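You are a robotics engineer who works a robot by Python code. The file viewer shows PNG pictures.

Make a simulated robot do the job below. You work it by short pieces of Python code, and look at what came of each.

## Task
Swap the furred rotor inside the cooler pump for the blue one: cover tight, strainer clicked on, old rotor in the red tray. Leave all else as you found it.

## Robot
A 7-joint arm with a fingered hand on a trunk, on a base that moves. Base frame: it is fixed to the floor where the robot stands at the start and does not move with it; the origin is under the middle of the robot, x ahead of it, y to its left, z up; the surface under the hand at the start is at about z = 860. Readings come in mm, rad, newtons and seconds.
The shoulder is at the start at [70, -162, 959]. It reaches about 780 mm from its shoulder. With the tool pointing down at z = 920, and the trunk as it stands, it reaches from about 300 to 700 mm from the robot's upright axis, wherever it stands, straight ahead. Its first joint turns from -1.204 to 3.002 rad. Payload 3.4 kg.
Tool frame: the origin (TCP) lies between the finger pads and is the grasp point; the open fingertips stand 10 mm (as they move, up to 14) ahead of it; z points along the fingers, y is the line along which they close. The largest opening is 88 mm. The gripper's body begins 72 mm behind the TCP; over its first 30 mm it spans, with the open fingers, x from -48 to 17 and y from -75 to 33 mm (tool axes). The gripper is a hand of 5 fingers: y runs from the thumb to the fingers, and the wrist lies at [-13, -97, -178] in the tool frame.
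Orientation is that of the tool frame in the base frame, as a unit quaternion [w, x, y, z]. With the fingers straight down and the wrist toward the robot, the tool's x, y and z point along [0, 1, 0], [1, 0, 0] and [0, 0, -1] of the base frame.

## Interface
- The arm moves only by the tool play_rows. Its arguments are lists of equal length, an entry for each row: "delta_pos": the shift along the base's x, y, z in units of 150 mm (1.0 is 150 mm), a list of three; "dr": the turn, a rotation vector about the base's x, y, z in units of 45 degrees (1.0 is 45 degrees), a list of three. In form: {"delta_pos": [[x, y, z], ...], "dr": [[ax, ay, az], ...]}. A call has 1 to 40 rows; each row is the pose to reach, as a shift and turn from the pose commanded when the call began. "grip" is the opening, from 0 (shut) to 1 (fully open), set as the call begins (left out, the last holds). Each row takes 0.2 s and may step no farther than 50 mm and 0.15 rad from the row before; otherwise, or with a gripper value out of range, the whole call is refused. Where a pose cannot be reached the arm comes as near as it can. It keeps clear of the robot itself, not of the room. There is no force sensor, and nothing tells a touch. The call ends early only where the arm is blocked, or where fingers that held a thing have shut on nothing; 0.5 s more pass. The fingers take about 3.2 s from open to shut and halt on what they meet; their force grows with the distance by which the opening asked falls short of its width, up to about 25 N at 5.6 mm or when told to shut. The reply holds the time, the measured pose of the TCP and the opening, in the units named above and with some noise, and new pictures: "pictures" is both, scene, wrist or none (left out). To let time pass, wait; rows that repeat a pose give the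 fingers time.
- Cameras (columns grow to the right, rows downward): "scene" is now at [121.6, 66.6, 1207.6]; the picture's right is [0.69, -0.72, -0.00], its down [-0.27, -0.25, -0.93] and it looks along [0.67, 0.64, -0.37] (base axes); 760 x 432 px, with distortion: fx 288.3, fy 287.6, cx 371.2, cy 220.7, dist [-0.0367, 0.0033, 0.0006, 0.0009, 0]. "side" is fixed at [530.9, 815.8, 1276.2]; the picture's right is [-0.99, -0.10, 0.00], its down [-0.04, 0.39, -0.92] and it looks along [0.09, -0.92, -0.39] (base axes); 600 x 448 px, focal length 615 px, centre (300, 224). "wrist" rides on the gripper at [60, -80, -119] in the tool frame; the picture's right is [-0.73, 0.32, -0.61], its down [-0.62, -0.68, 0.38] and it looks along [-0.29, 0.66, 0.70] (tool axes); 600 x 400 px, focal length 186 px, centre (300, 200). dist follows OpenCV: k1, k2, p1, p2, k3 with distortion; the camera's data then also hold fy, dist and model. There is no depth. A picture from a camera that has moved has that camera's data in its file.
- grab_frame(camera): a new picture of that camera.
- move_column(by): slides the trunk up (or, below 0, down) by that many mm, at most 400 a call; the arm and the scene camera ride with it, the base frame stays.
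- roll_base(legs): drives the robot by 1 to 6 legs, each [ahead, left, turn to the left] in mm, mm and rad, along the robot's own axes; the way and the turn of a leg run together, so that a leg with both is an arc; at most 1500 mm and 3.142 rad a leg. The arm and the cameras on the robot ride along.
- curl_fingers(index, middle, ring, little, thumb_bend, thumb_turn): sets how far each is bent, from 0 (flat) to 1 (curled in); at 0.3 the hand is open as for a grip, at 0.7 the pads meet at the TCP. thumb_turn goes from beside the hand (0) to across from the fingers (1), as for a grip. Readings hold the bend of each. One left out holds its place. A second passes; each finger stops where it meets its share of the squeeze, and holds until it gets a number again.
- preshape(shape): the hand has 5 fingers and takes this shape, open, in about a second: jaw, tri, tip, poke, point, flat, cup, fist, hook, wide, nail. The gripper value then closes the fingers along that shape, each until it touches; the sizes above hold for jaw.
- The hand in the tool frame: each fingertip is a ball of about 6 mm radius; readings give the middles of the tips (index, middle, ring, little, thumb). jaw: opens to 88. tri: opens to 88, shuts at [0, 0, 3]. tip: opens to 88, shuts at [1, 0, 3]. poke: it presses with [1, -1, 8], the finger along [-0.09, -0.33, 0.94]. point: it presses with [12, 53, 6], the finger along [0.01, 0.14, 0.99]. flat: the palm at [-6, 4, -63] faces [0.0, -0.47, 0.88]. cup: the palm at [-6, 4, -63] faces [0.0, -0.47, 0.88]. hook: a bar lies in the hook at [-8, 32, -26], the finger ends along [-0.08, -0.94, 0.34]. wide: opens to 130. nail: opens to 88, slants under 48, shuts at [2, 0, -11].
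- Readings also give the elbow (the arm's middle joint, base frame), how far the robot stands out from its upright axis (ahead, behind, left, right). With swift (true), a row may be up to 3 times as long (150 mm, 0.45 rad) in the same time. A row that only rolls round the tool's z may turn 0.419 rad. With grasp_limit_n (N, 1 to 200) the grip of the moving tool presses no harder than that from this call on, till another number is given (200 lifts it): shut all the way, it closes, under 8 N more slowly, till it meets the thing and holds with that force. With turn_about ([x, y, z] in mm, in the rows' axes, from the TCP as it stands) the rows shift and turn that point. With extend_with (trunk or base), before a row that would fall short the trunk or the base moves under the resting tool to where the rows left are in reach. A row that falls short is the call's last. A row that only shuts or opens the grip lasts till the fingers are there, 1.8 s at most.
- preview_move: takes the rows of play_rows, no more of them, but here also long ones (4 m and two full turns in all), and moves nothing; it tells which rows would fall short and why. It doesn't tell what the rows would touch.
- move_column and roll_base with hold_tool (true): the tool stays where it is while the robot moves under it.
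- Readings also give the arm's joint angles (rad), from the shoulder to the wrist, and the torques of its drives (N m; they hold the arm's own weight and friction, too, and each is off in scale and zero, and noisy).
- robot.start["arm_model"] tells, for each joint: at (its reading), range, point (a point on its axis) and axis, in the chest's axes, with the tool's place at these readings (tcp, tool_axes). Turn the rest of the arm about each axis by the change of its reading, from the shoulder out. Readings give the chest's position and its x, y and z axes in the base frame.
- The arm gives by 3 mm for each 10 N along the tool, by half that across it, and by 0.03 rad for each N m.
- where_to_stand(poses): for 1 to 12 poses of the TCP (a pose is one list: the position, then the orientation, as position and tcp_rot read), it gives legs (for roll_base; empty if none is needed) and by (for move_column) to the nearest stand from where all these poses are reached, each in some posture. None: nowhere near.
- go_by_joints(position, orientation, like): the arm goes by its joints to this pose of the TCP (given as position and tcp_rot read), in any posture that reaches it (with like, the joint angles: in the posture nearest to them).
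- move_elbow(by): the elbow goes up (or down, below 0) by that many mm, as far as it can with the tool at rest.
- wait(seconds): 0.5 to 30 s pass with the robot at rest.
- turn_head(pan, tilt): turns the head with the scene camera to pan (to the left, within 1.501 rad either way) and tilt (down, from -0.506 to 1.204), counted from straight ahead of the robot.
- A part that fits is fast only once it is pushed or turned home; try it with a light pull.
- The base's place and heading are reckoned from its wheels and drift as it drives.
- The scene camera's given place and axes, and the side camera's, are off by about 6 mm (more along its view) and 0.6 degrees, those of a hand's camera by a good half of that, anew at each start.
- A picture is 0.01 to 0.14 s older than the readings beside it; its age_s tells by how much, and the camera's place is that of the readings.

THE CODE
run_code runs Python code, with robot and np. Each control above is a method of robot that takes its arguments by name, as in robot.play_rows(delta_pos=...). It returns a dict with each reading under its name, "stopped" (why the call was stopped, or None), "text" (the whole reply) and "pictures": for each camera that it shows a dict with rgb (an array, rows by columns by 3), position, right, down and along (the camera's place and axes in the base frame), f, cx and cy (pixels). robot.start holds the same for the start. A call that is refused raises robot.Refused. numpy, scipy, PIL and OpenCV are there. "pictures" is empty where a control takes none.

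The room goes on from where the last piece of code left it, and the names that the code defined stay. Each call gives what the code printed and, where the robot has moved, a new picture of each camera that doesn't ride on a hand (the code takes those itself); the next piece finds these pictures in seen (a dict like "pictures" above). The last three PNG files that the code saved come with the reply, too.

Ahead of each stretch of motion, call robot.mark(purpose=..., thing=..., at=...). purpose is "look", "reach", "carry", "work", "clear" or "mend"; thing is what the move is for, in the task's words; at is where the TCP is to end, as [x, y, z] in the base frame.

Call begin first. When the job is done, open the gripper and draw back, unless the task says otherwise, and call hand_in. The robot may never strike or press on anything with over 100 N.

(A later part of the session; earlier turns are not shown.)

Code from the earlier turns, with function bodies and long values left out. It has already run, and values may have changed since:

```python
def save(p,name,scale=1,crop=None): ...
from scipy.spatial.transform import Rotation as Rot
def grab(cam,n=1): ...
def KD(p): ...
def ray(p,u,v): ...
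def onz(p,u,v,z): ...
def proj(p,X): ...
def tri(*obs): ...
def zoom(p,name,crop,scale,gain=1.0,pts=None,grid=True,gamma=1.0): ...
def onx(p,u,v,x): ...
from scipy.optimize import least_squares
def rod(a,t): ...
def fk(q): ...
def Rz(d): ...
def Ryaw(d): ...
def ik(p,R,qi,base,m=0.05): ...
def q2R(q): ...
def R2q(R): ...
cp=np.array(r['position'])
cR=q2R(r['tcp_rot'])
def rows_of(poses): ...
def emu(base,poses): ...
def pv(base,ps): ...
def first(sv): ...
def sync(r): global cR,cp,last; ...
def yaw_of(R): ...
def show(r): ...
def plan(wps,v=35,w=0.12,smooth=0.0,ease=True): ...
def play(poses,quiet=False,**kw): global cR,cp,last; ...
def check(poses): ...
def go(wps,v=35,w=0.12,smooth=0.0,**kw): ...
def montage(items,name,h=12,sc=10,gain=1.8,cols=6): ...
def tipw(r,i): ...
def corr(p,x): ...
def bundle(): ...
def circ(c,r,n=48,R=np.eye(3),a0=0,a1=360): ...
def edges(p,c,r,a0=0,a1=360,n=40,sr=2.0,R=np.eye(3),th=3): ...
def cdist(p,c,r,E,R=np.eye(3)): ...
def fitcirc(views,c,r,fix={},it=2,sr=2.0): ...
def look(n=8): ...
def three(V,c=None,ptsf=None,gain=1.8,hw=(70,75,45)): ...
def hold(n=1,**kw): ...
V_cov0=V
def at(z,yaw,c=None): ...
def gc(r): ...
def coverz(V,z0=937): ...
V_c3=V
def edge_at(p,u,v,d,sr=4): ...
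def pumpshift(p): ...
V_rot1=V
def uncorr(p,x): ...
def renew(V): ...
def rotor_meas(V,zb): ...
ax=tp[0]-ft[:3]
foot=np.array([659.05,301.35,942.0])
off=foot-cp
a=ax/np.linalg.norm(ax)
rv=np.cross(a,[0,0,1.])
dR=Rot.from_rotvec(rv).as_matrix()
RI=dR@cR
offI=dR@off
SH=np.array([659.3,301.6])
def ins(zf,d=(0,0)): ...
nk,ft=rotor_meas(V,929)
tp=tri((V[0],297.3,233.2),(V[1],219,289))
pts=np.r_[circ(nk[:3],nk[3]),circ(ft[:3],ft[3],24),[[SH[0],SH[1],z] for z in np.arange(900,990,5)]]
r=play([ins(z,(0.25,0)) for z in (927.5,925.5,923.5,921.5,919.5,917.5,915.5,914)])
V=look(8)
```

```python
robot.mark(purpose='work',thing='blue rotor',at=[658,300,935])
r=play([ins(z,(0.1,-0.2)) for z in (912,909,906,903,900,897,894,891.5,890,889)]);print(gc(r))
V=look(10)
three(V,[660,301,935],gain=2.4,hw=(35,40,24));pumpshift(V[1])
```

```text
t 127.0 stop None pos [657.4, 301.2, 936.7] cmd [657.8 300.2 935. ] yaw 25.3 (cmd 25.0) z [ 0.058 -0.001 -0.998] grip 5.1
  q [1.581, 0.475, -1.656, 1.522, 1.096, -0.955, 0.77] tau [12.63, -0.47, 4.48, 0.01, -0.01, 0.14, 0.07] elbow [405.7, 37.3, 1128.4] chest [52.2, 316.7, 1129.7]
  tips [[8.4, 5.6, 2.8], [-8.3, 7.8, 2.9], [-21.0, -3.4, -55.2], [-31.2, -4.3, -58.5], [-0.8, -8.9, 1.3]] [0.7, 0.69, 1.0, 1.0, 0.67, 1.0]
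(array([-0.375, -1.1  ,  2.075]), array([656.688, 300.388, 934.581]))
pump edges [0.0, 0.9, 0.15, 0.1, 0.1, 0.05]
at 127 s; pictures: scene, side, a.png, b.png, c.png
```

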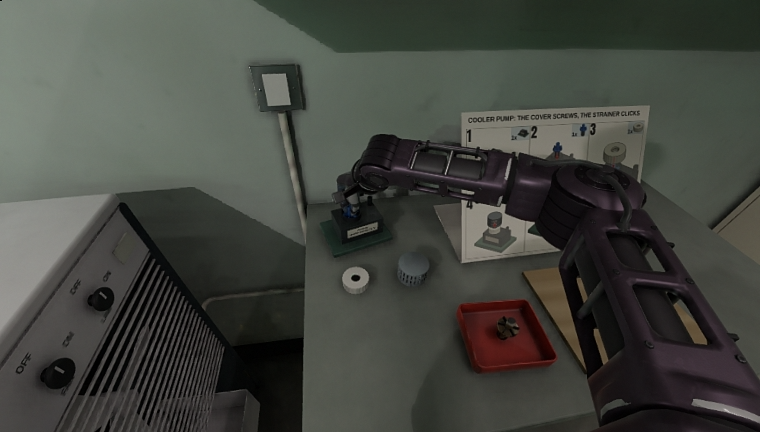

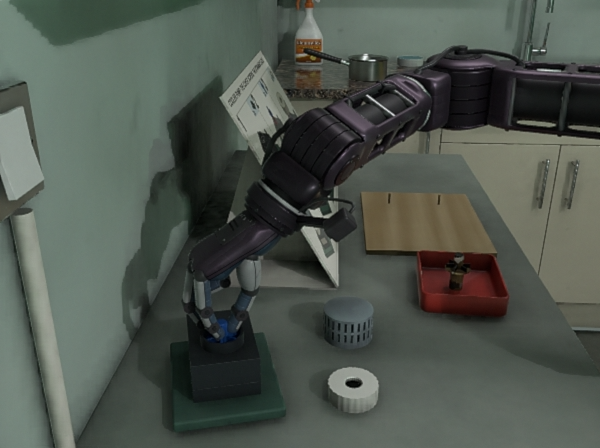

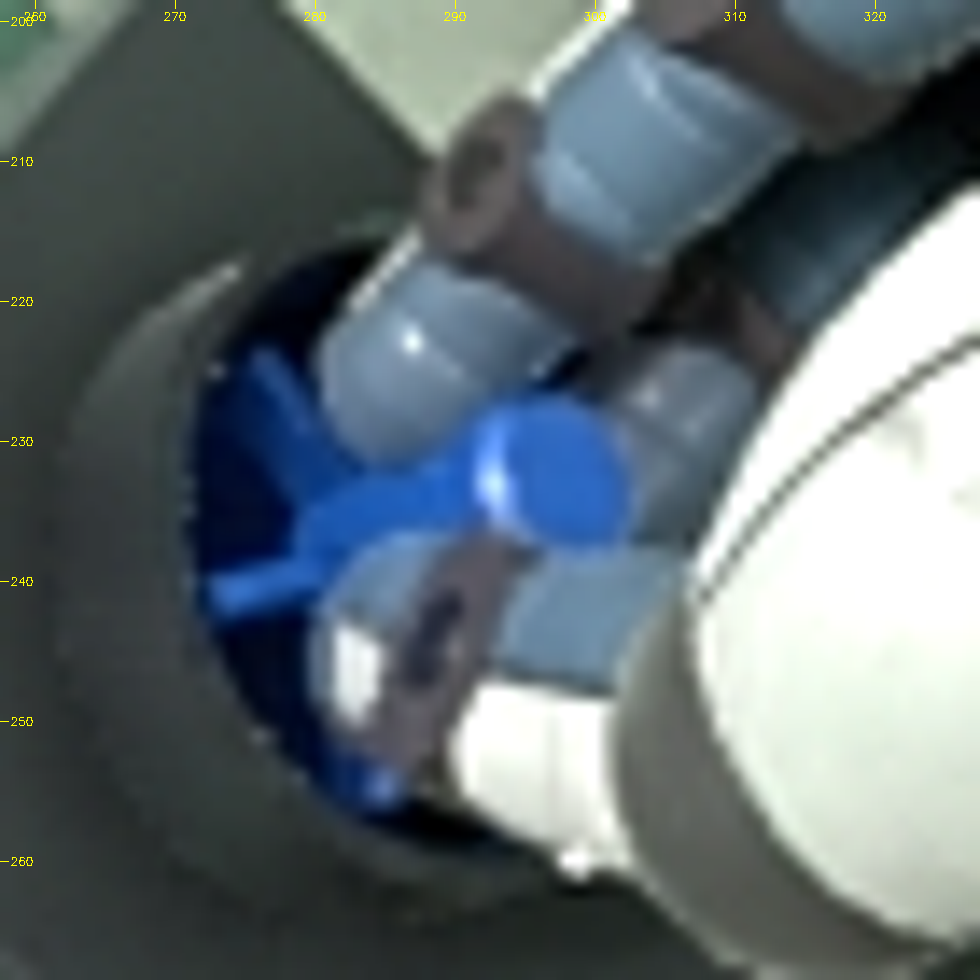

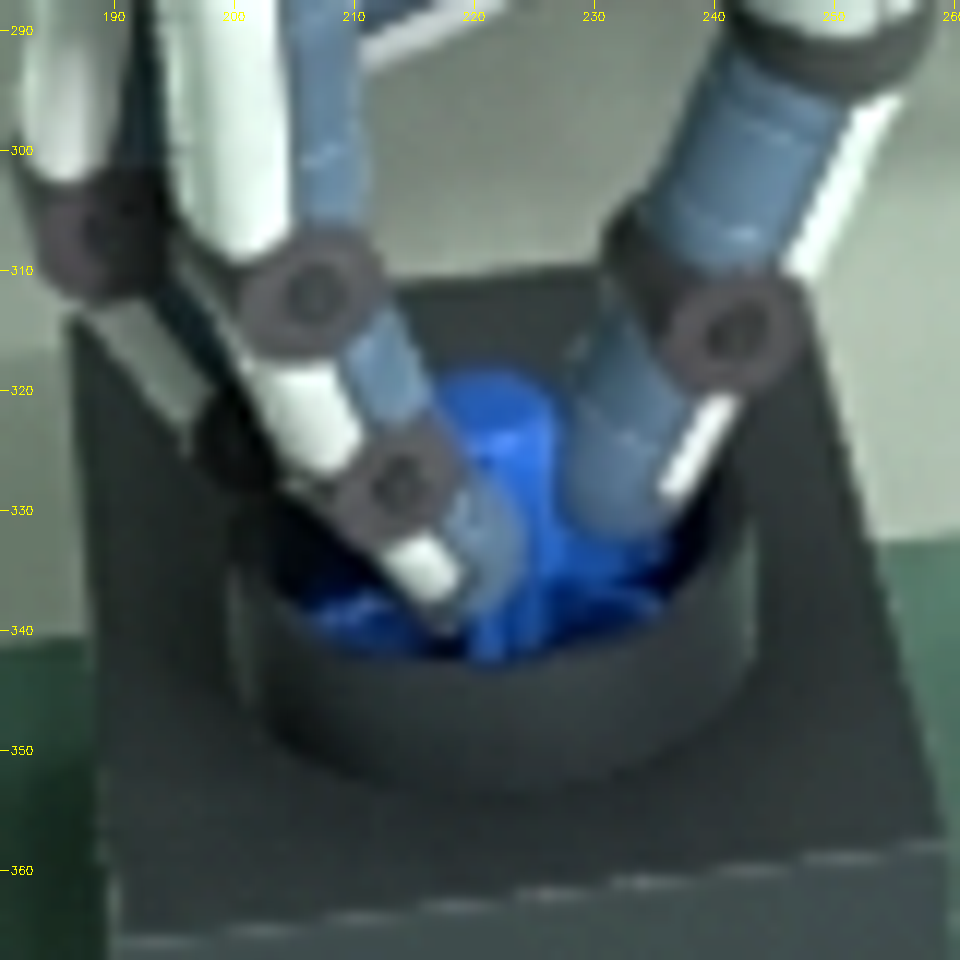

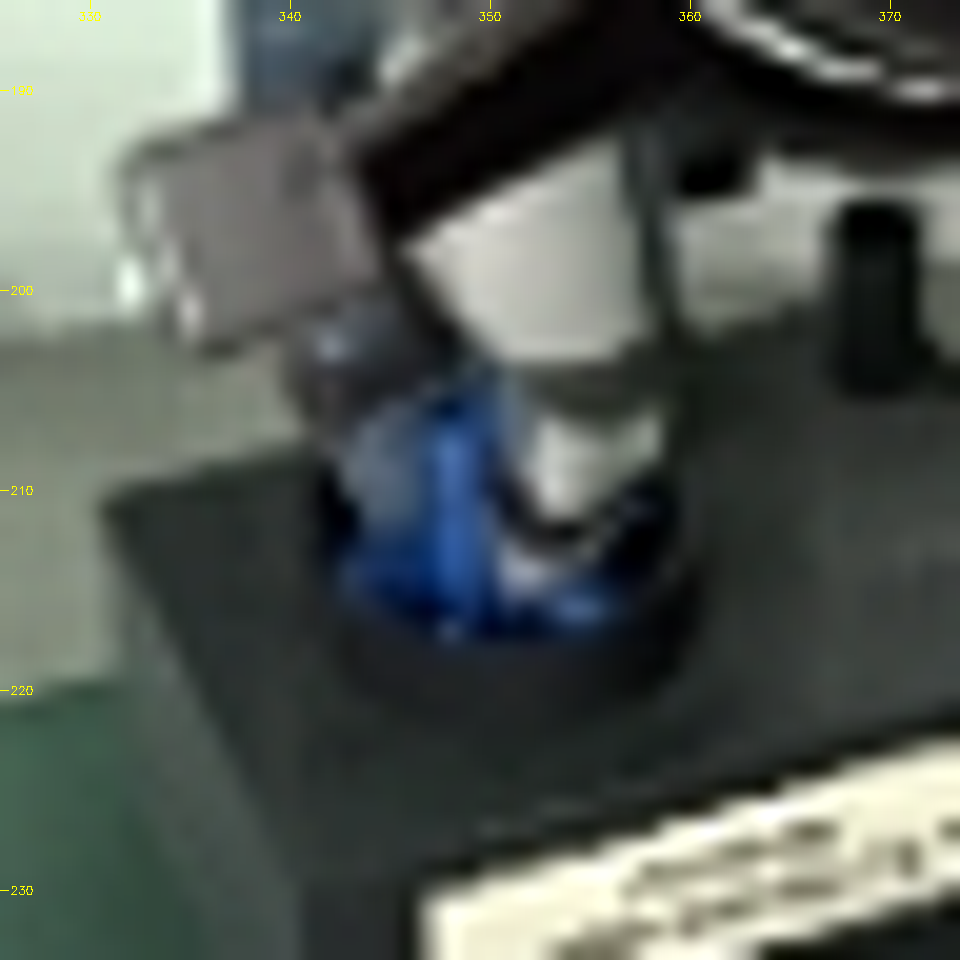

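```python
Va=V
r=play([ins(z,(0.3,-0.2)) for z in (888.2,887.5)])
Vb=look(8)
robot.mark(purpose='clear',thing='blue rotor',at=[658,300,962])
r=play([ins(z,(0.3,-0.2)) for z in (888.5,889.5,890.3,890.8)],grip=0.165)
r=go([([658,300,964],Ryaw(28))],v=9)
V=look(14);V_b6=V
three(V,[660,301,935],gain=2.4,hw=(35,40,24));pumpshift(V[1])
for v_ in (V_cov0,V_rot1,Va,Vb,V): print(edge_at(v_[1],220.8,318.5,(0,1),2))
```

```text
t 127.6 stop None pos [657.5, 301.1, 936.4] cmd [658.  300.2 933.5] yaw 25.3 (cmd 25.0) z [ 0.058 -0.001 -0.998] grip 5.5
  q [1.58, 0.475, -1.656, 1.52, 1.094, -0.953, 0.77] tau [11.07, -0.81, 3.68, -0.13, 0.02, 0.11, 0.03] elbow [409.7, 38.6, 1128.1] chest [51.7, 316.7, 1129.8]
  tips [[7.2, 4.7, 3.0], [-7.4, 7.8, 1.8], [-21.0, -3.4, -55.2], [-31.2, -4.3, -58.5], [-0.8, -8.9, 1.3]] [0.7, 0.69, 1.0, 1.0, 0.67, 1.0]
t 128.9 stop None pos [657.5, 301.5, 936.6] cmd [658.  300.2 936.8] yaw 25.2 (cmd 25.0) z [ 0.058 -0.001 -0.998] grip 12.6
  q [1.581, 0.475, -1.655, 1.52, 1.098, -0.956, 0.768] tau [14.73, -0.51, 5.51, -0.51, -0.25, 0.37, 0.04] elbow [410.0, 39.7, 1129.3] chest [52.4, 316.8, 1129.7]
  tips [[8.2, 9.5, 2.0], [-7.3, 10.6, 2.8], [-21.0, -3.4, -55.2], [-31.2, -4.3, -58.5], [0.0, -14.1, 2.3]] [0.66, 0.66, 1.0, 1.0, 0.64, 1.0]
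t 130.5 stop None pos [657.2, 301.7, 964.3] cmd [658. 300. 964.] yaw 28.0 (cmd 28.0) z [ 0.001  0.002 -1.   ] grip 16.3
  q [1.625, 0.463, -1.613, 1.459, 1.264, -1.002, 0.613] tau [14.76, -0.07, 5.38, -0.26, -0.25, 0.39, 0.11] elbow [408.4, 44.5, 1147.1] chest [52.4, 316.8, 1129.7]
  tips [[7.3, 12.9, 3.6], [-7.8, 13.1, 2.5], [-20.6, -5.7, -45.5], [-31.1, -6.4, -52.9], [0.1, -13.9, 2.8]] [0.64, 0.64, 0.95, 0.96, 0.62, 1.0]
pump edges [0.0, 0.85, 0.2, 0.15, 0.15, 0.05]
0.25
-0.1
0.0
0.0
0.05
at 130 s; pictures: scene, side, a.png, b.png, c.png
```

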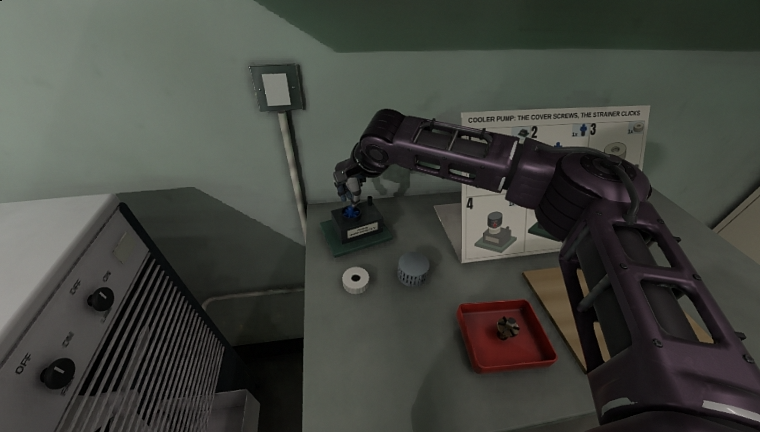

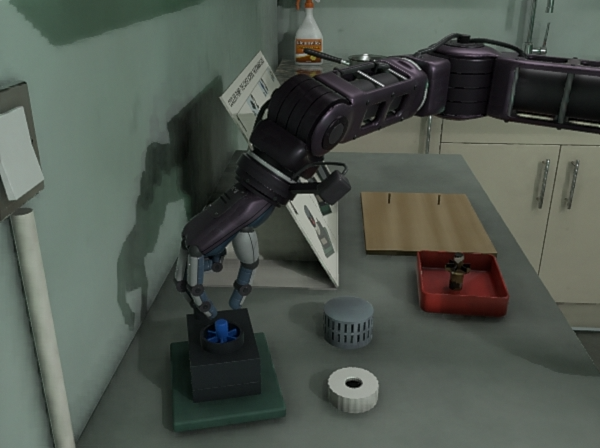

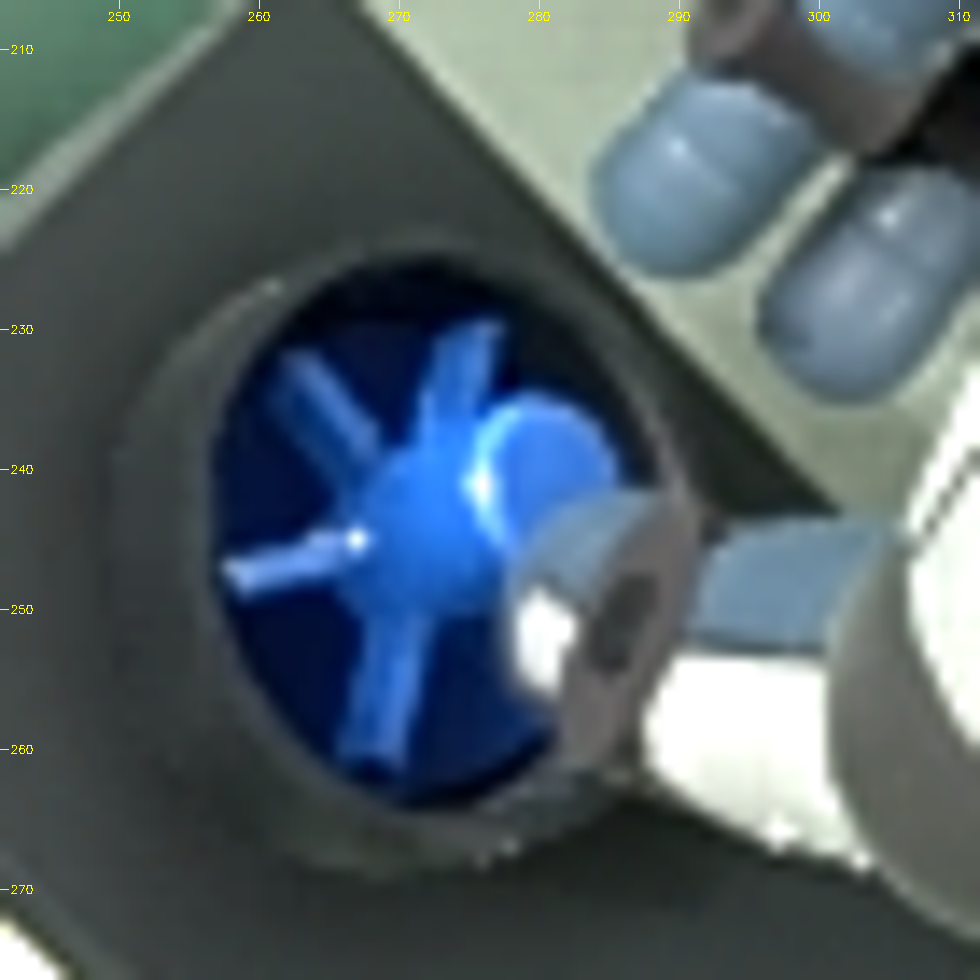

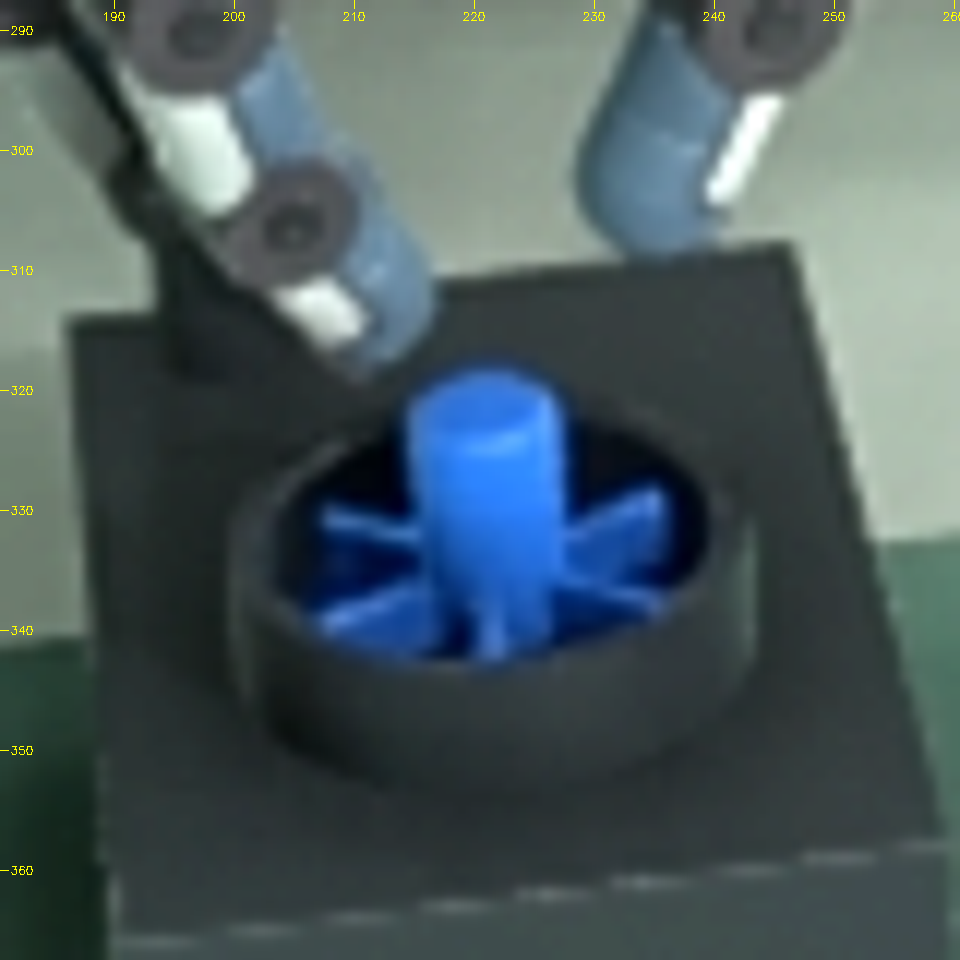

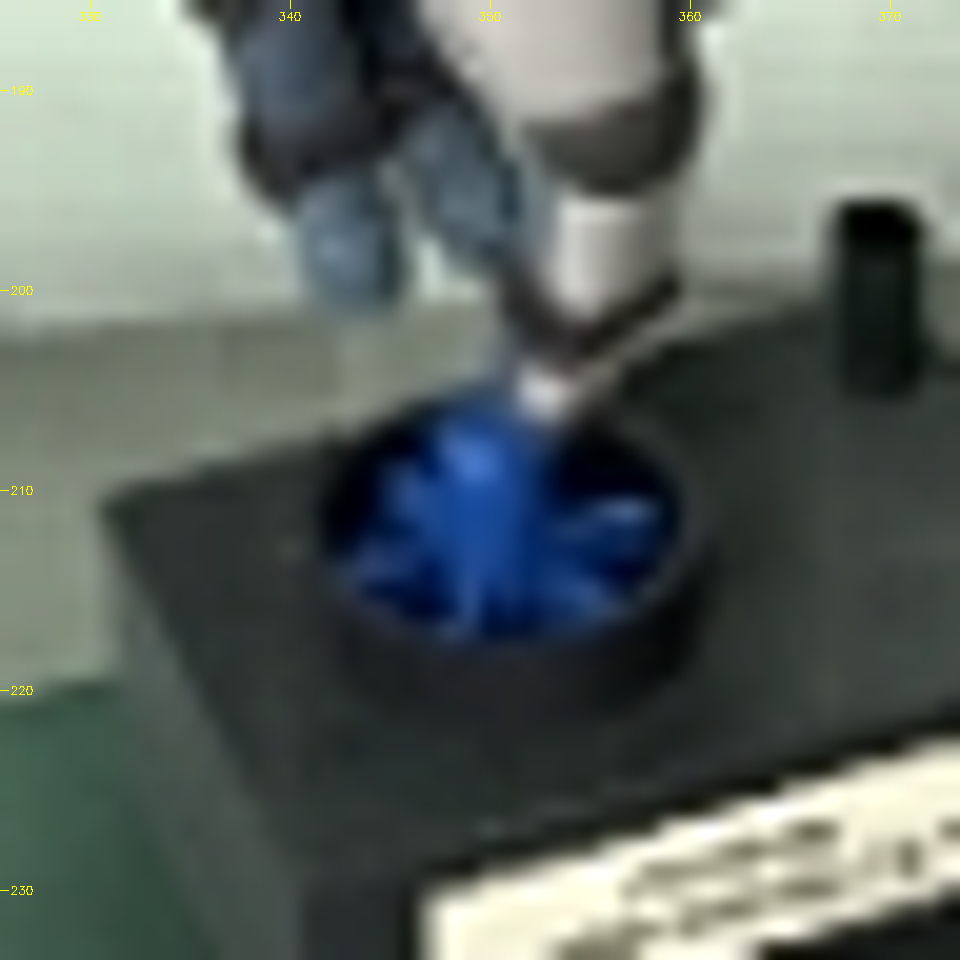

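```python
xcov=fitcirc([(V[1],190,350),(V[2],-70,70)],[524.5,301,878.7],25.8,fix={3:25.8},sr=3)
robot.mark(purpose='reach',thing='cover',at=[525,300,872])
r=go([([560,300,962],Ryaw(42)),([524.7,300,925],Ryaw(50)),([524.7,300,871.5],Ryaw(50))],v=18,smooth=.6,grip=0.76,grasp_limit_n=200)
Vp=look(6);x=fitcirc([(Vp[0],0,200)],xcov[:3],25.8,fix={2:xcov[2],3:25.8},sr=3)
r=hold(1,grip=0.0);print(gc(r))
V=look(8);three(V,gain=1.5,hw=(55,60,35))
```

```text
fit [524.45 301.02 878.71  25.8 ] [(40, 0.11), (40, 0.09)]
t 133.6 stop None pos [525.1, 301.0, 872.7] cmd [524.7 300.  871.5] yaw 50.0 (cmd 50.0) z [ 0.003 -0.003 -1.   ] grip 64.2
  q [1.456, 0.691, -1.703, 1.974, 1.063, -0.848, 0.578] tau [11.1, 0.04, 5.29, 0.81, -0.25, 0.42, 0.09] elbow [375.2, -19.8, 1097.8] chest [51.6, 315.8, 1127.8]
  tips [[6.1, 39.4, 2.9], [-7.9, 38.6, 3.2], [-20.6, -5.7, -45.5], [-31.1, -6.4, -52.9], [-0.7, -40.4, 1.7]] [0.4, 0.4, 0.95, 0.96, 0.42, 0.99]
fit [525.19 302.58 878.71  25.8 ] [(36, 0.3)]
t 135.2 stop None pos [524.9, 301.3, 872.6] cmd [524.7 300.  871.5] yaw 50.0 (cmd 50.0) z [ 0.003 -0.003 -1.   ] grip 39.2
  q [1.454, 0.691, -1.703, 1.974, 1.059, -0.848, 0.579] tau [11.48, -0.18, 5.21, 0.48, -0.12, 0.32, 0.02] elbow [376.7, -18.1, 1094.6] chest [51.6, 315.9, 1127.8]
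  tips [[8.3, 29.1, 3.3], [-7.3, 28.0, 3.3], [-21.6, -6.1, -50.1], [-29.5, -5.7, -55.3], [0.2, -27.3, 2.7]] [0.49, 0.49, 0.98, 0.99, 0.55, 1.0]
(array([0.35 , 0.625, 3.   ]), array([525.043, 301.994, 869.598]))
at 135 s; pictures: scene, side, a.png, b.png, c.png
```

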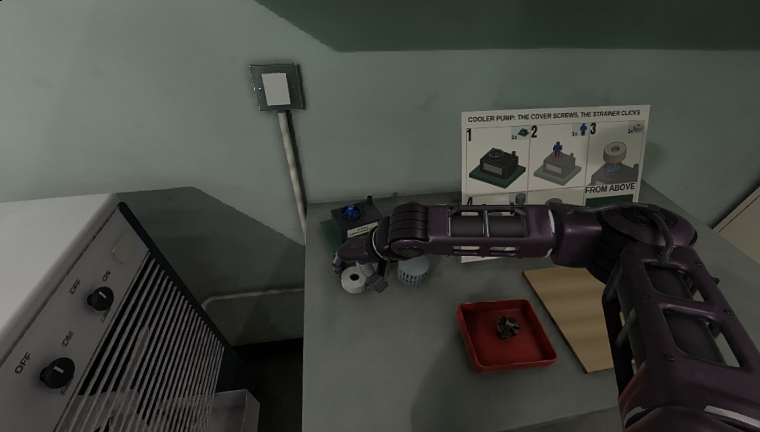

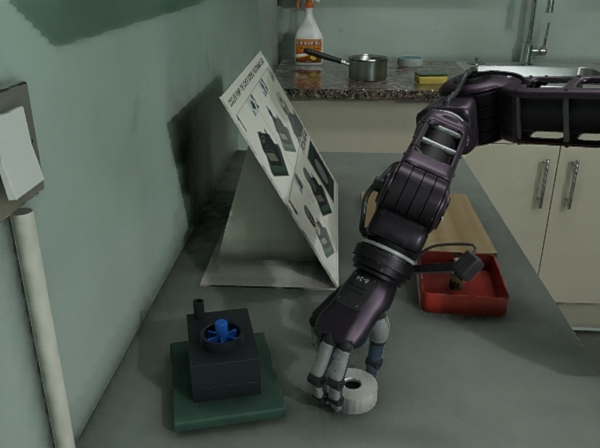

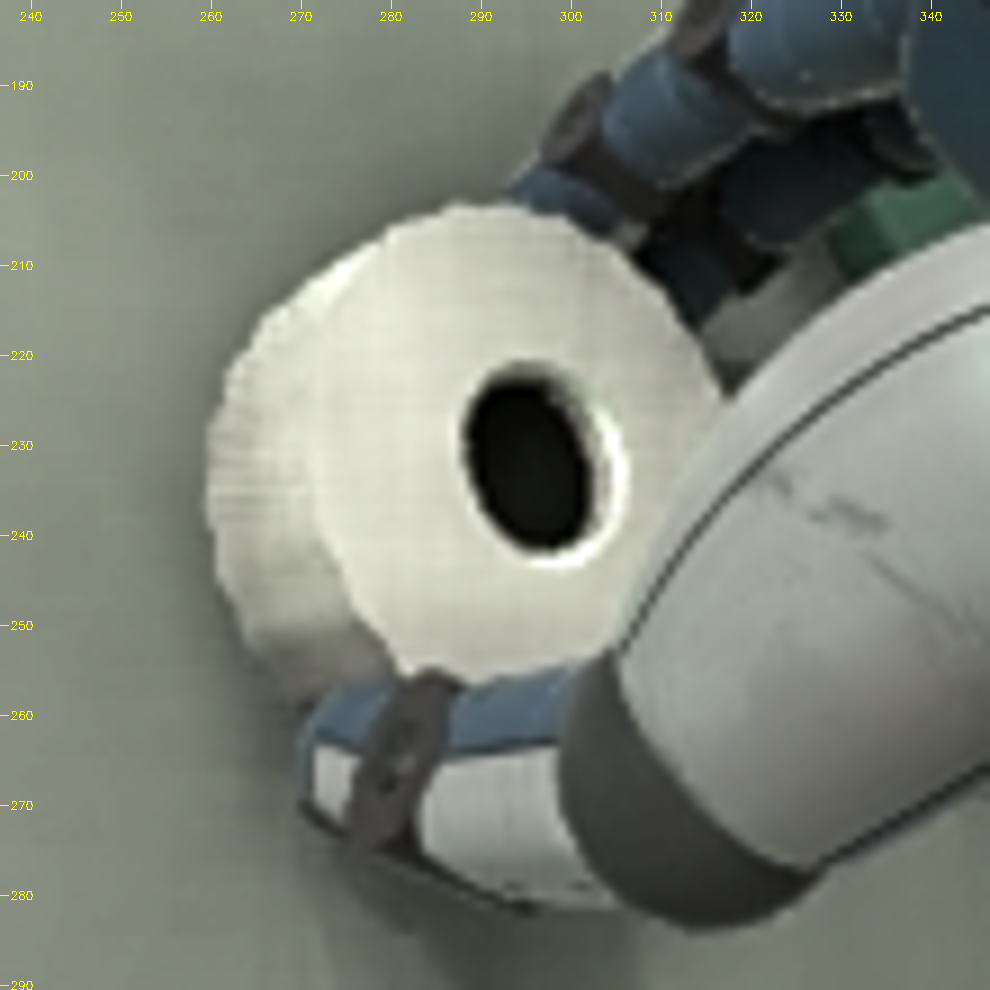

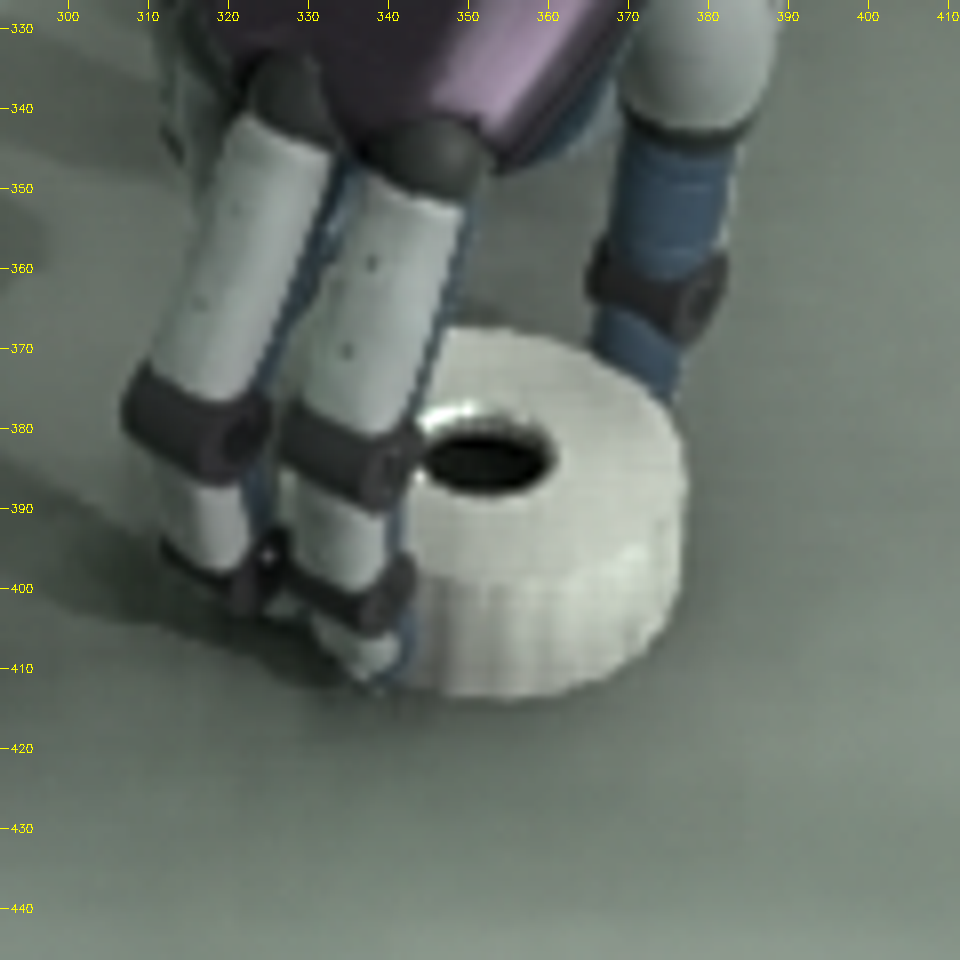

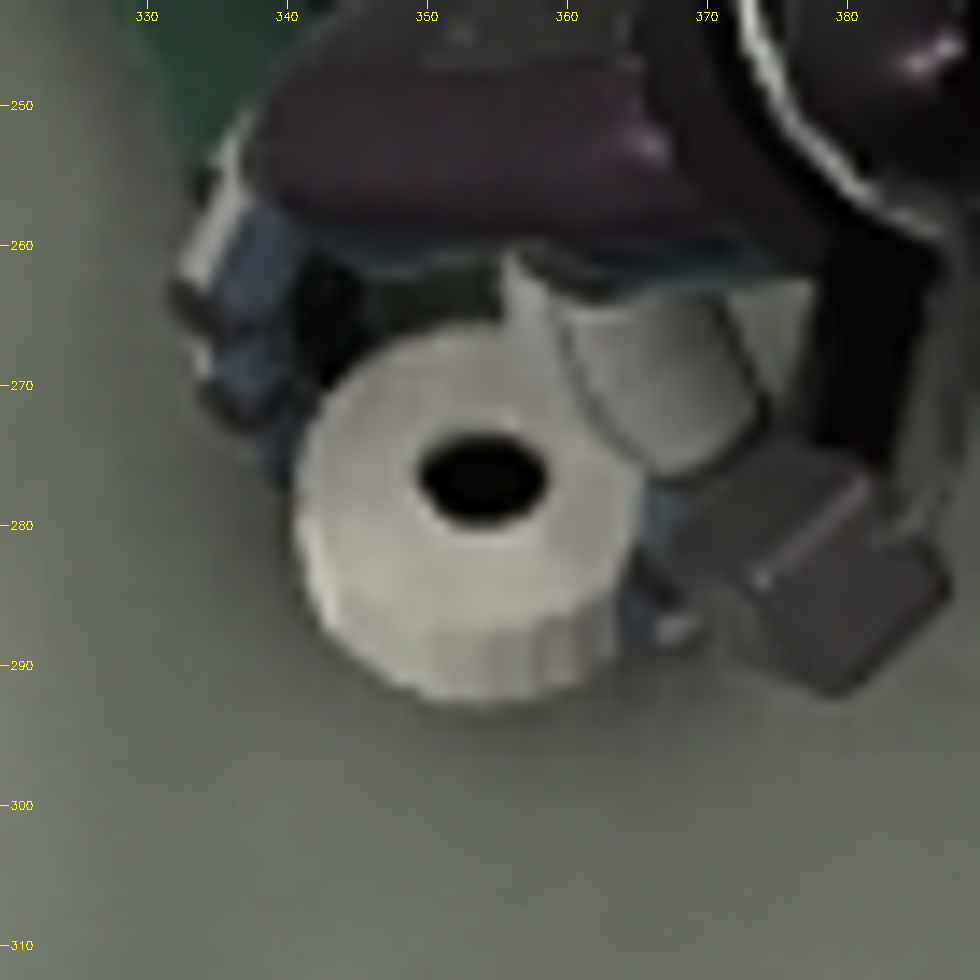

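```python
C=np.array([659.3,299.8])
robot.mark(purpose='carry',thing='cover',at=[659,300,936])
r=go([([524.7,300,925],Ryaw(52)),([580,300,970],Ryaw(68)),at(970,92),at(948,94)],v=20,smooth=.5)
print(gc(r))
V=look(16);V_k0=V
def Rax(tx,ty):
    a=np.array([tx,ty,1.]);a/=np.linalg.norm(a);rv=np.cross([0,0,1.],a)
    return Rot.from_rotvec(rv).as_matrix()
def fitbody(items,x0,it=3,sr=2.5,prior=None):
    # items: (picture, height over the foot, radius, a0, a1)
    x=np.array(x0,float)
    for k in range(it):
        R=Rax(*x[3:]);Es=[edges(p,x[:3]+h*R[:,2],r_,a0,a1,n=max(8,int((a1-a0)/4)),sr=sr if k==0 else 1.3,R=R) for p,h,r_,a0,a1 in items]
        def f(x):
            R=Rax(*x[3:]);return np.concatenate([cdist(p,x[:3]+h*R[:,2],r_,E,R) for (p,h,r_,_,_),E in zip(items,Es) if len(E)])
        xs=x.copy();sc=np.array([1,1,1,.02,.02])
        x=xs+sc*least_squares(lambda d:f(xs+sc*d),np.zeros(5),loss='cauchy',f_scale=.4).x
    R=Rax(*x[3:])
    print('body',x[:3].round(2),'tilt deg',np.degrees(x[3:]).round(2),[(len(E),round(float(np.median(cdist(p,x[:3]+h*R[:,2],r_,E,R))),2)) for (p,h,r_,_,_),E in zip(items,Es) if len(E)])
    return x
def cov94(V): return [(V[0],18.5,25.8,60,150),(V[0],0,25.8,170,240),(V[0],18.5,9,150,300),(V[1],18.5,25.8,170,230),(V[1],0,25.8,130,185),(V[1],0,25.8,15,50),(V[2],18.5,25.8,-50,50),(V[2],0,25.8,130,250)]
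xr=fitbody(cov94(renew(V_c3)),[660,301,920.7,0,0])
xk=fitbody(cov94(V),[659.5,301.5,936.5,0,0])
R=Rax(*xk[3:]);pts=np.r_[circ(xk[:3],25.8,48,R),circ(xk[:3]+18.5*R[:,2],25.8,48,R),circ(xk[:3]+18.5*R[:,2],9,24,R),circ([SH[0],SH[1],918.6],21.8)]
three(V,[660,301,940],pts,gain=1.7,hw=(48,48,30))
```

```text
t 138.4 stop None pos [660.1, 301.1, 947.6] cmd [659.3 299.8 948. ] yaw 93.8 (cmd 94.0) z [ 0.006  0.002 -1.   ] grip 38.1
  q [1.536, 0.215, -1.499, 0.674, 2.105, -1.346, -1.251] tau [16.43, 0.49, 3.66, 0.31, 0.33, 0.21, 0.11] elbow [430.5, 115.3, 1122.0] chest [53.7, 315.9, 1133.8]
  tips [[8.3, 29.1, 3.3], [-7.3, 28.0, 3.3], [-22.0, -3.6, -55.3], [-30.8, -6.1, -58.8], [0.2, -27.3, 2.7]] [0.49, 0.49, 1.0, 1.0, 0.55, 1.0]
(array([0.35 , 0.625, 3.   ]), array([659.727, 301.707, 944.599]))
body [660.47 300.56 920.44] tilt deg [-1.34 -0.84] [(22, 0.11), (17, 0.4), (37, -0.09), (14, -0.3), (13, -0.1), (8, -0.15), (24, 0.0), (30, 0.2)]
body [658.68 303.95 937.23] tilt deg [-1.1  -0.84] [(21, 0.01), (17, 0.2), (37, -0.1), (14, 0.05), (13, 0.09), (7, -0.1), (25, 0.1), (30, 0.1)]
at 138 s; pictures: scene, side, a.png, b.png, c.png
```

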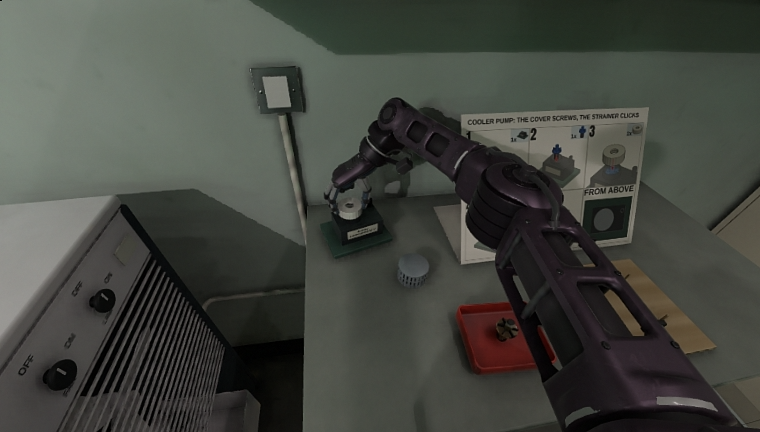

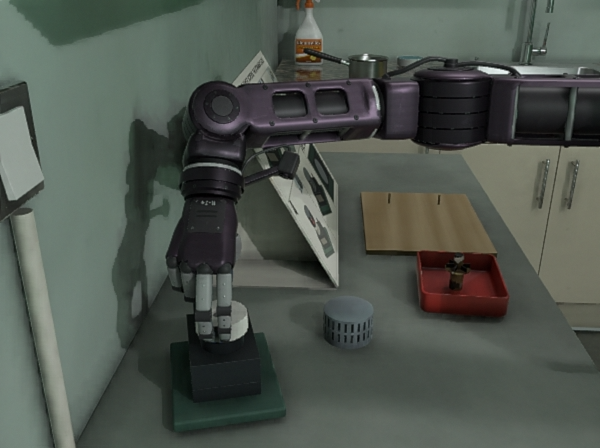

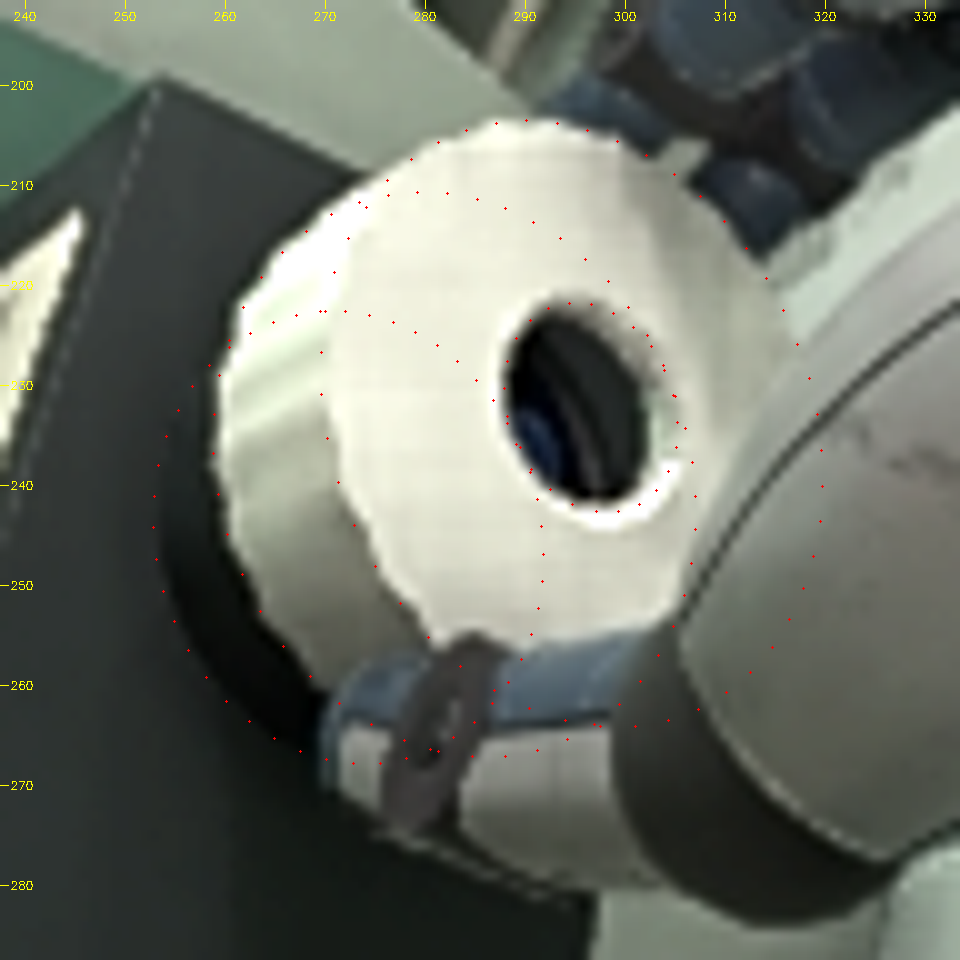

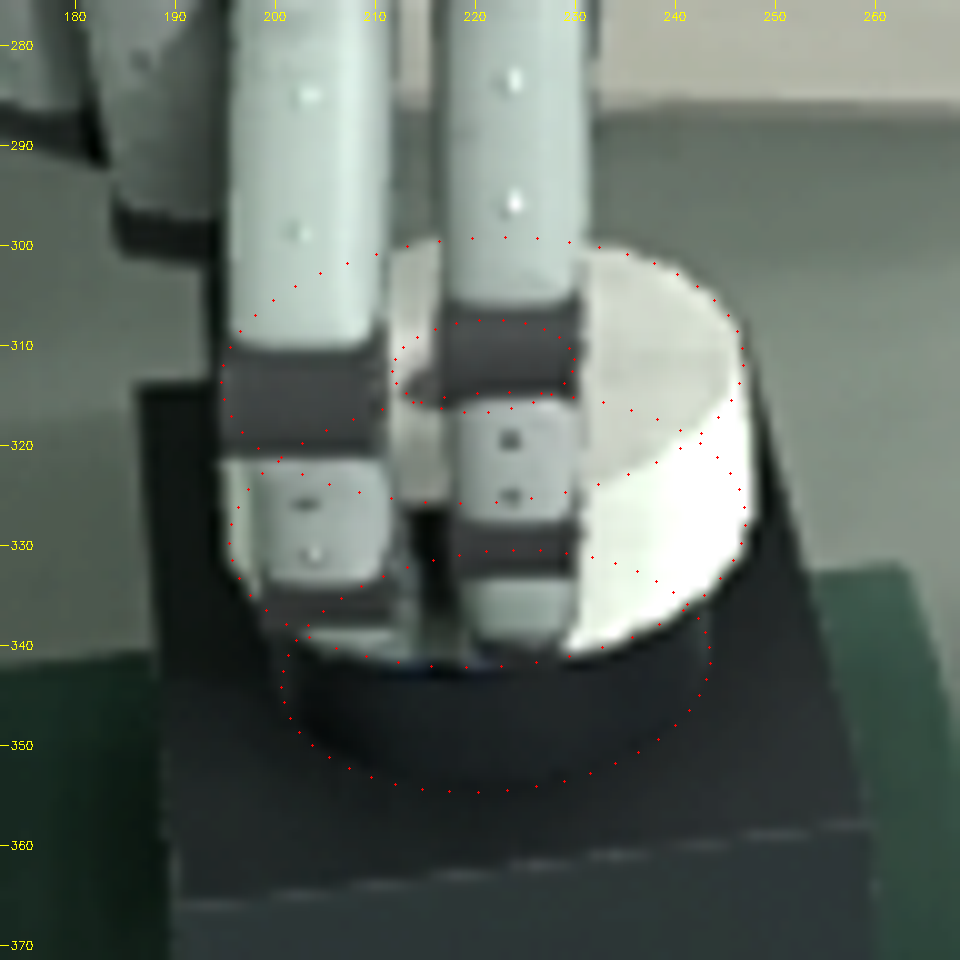

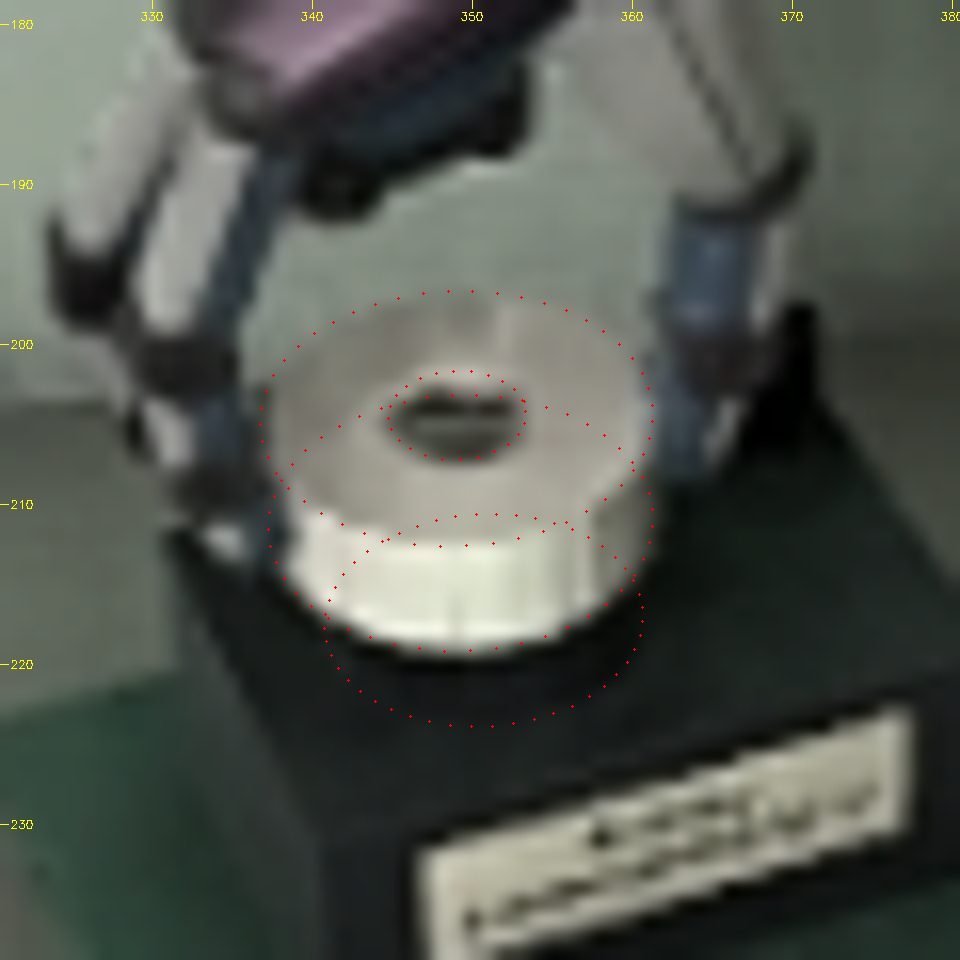

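```python
CK=C+np.array([0.5,-2.5])
r=play([(np.array(p),R) for p,R in (at(946.5,94,(C+CK)/2),at(944.5,94,CK),at(943.5,94,CK))]);print(gc(r))
V=look(16)
xk=fitbody(cov94(V),[659.5,301.5,932.5,0,0])
R=Rax(*xk[3:]);pts=np.r_[circ([SH[0],SH[1]-.3,xk[2]],25.8,48),circ([SH[0],SH[1]-.3,xk[2]+18.5],25.8,48),circ([SH[0],SH[1]-.3,918.6],21.8)]
three(V,[660,301,935],pts,gain=2.6,hw=(48,48,24))
```

```text
t 139.5 stop None pos [659.8, 298.3, 944.1] cmd [659.8 297.3 943.5] yaw 93.8 (cmd 94.0) z [ 0.006  0.002 -1.   ] grip 38.1
  q [1.527, 0.218, -1.497, 0.672, 2.101, -1.342, -1.26] tau [15.53, 0.36, 3.48, 0.32, 0.38, 0.22, 0.08] elbow [428.2, 116.4, 1124.0] chest [53.7, 315.9, 1133.7]
  tips [[8.3, 29.1, 3.3], [-7.3, 28.0, 3.3], [-22.0, -3.6, -55.3], [-30.8, -6.1, -58.8], [0.2, -27.3, 2.7]] [0.49, 0.49, 1.0, 1.0, 0.55, 1.0]
(array([0.35 , 0.625, 3.   ]), array([659.427, 298.907, 941.099]))
body [660.17 300.25 931.99] tilt deg [-1.93 -0.96] [(21, 0.11), (17, -0.0), (37, -0.11), (14, -0.09), (13, -0.01), (7, -0.2), (24, -0.1), (30, 0.4)]
at 140 s; pictures: scene, side, a.png, b.png, c.png
```

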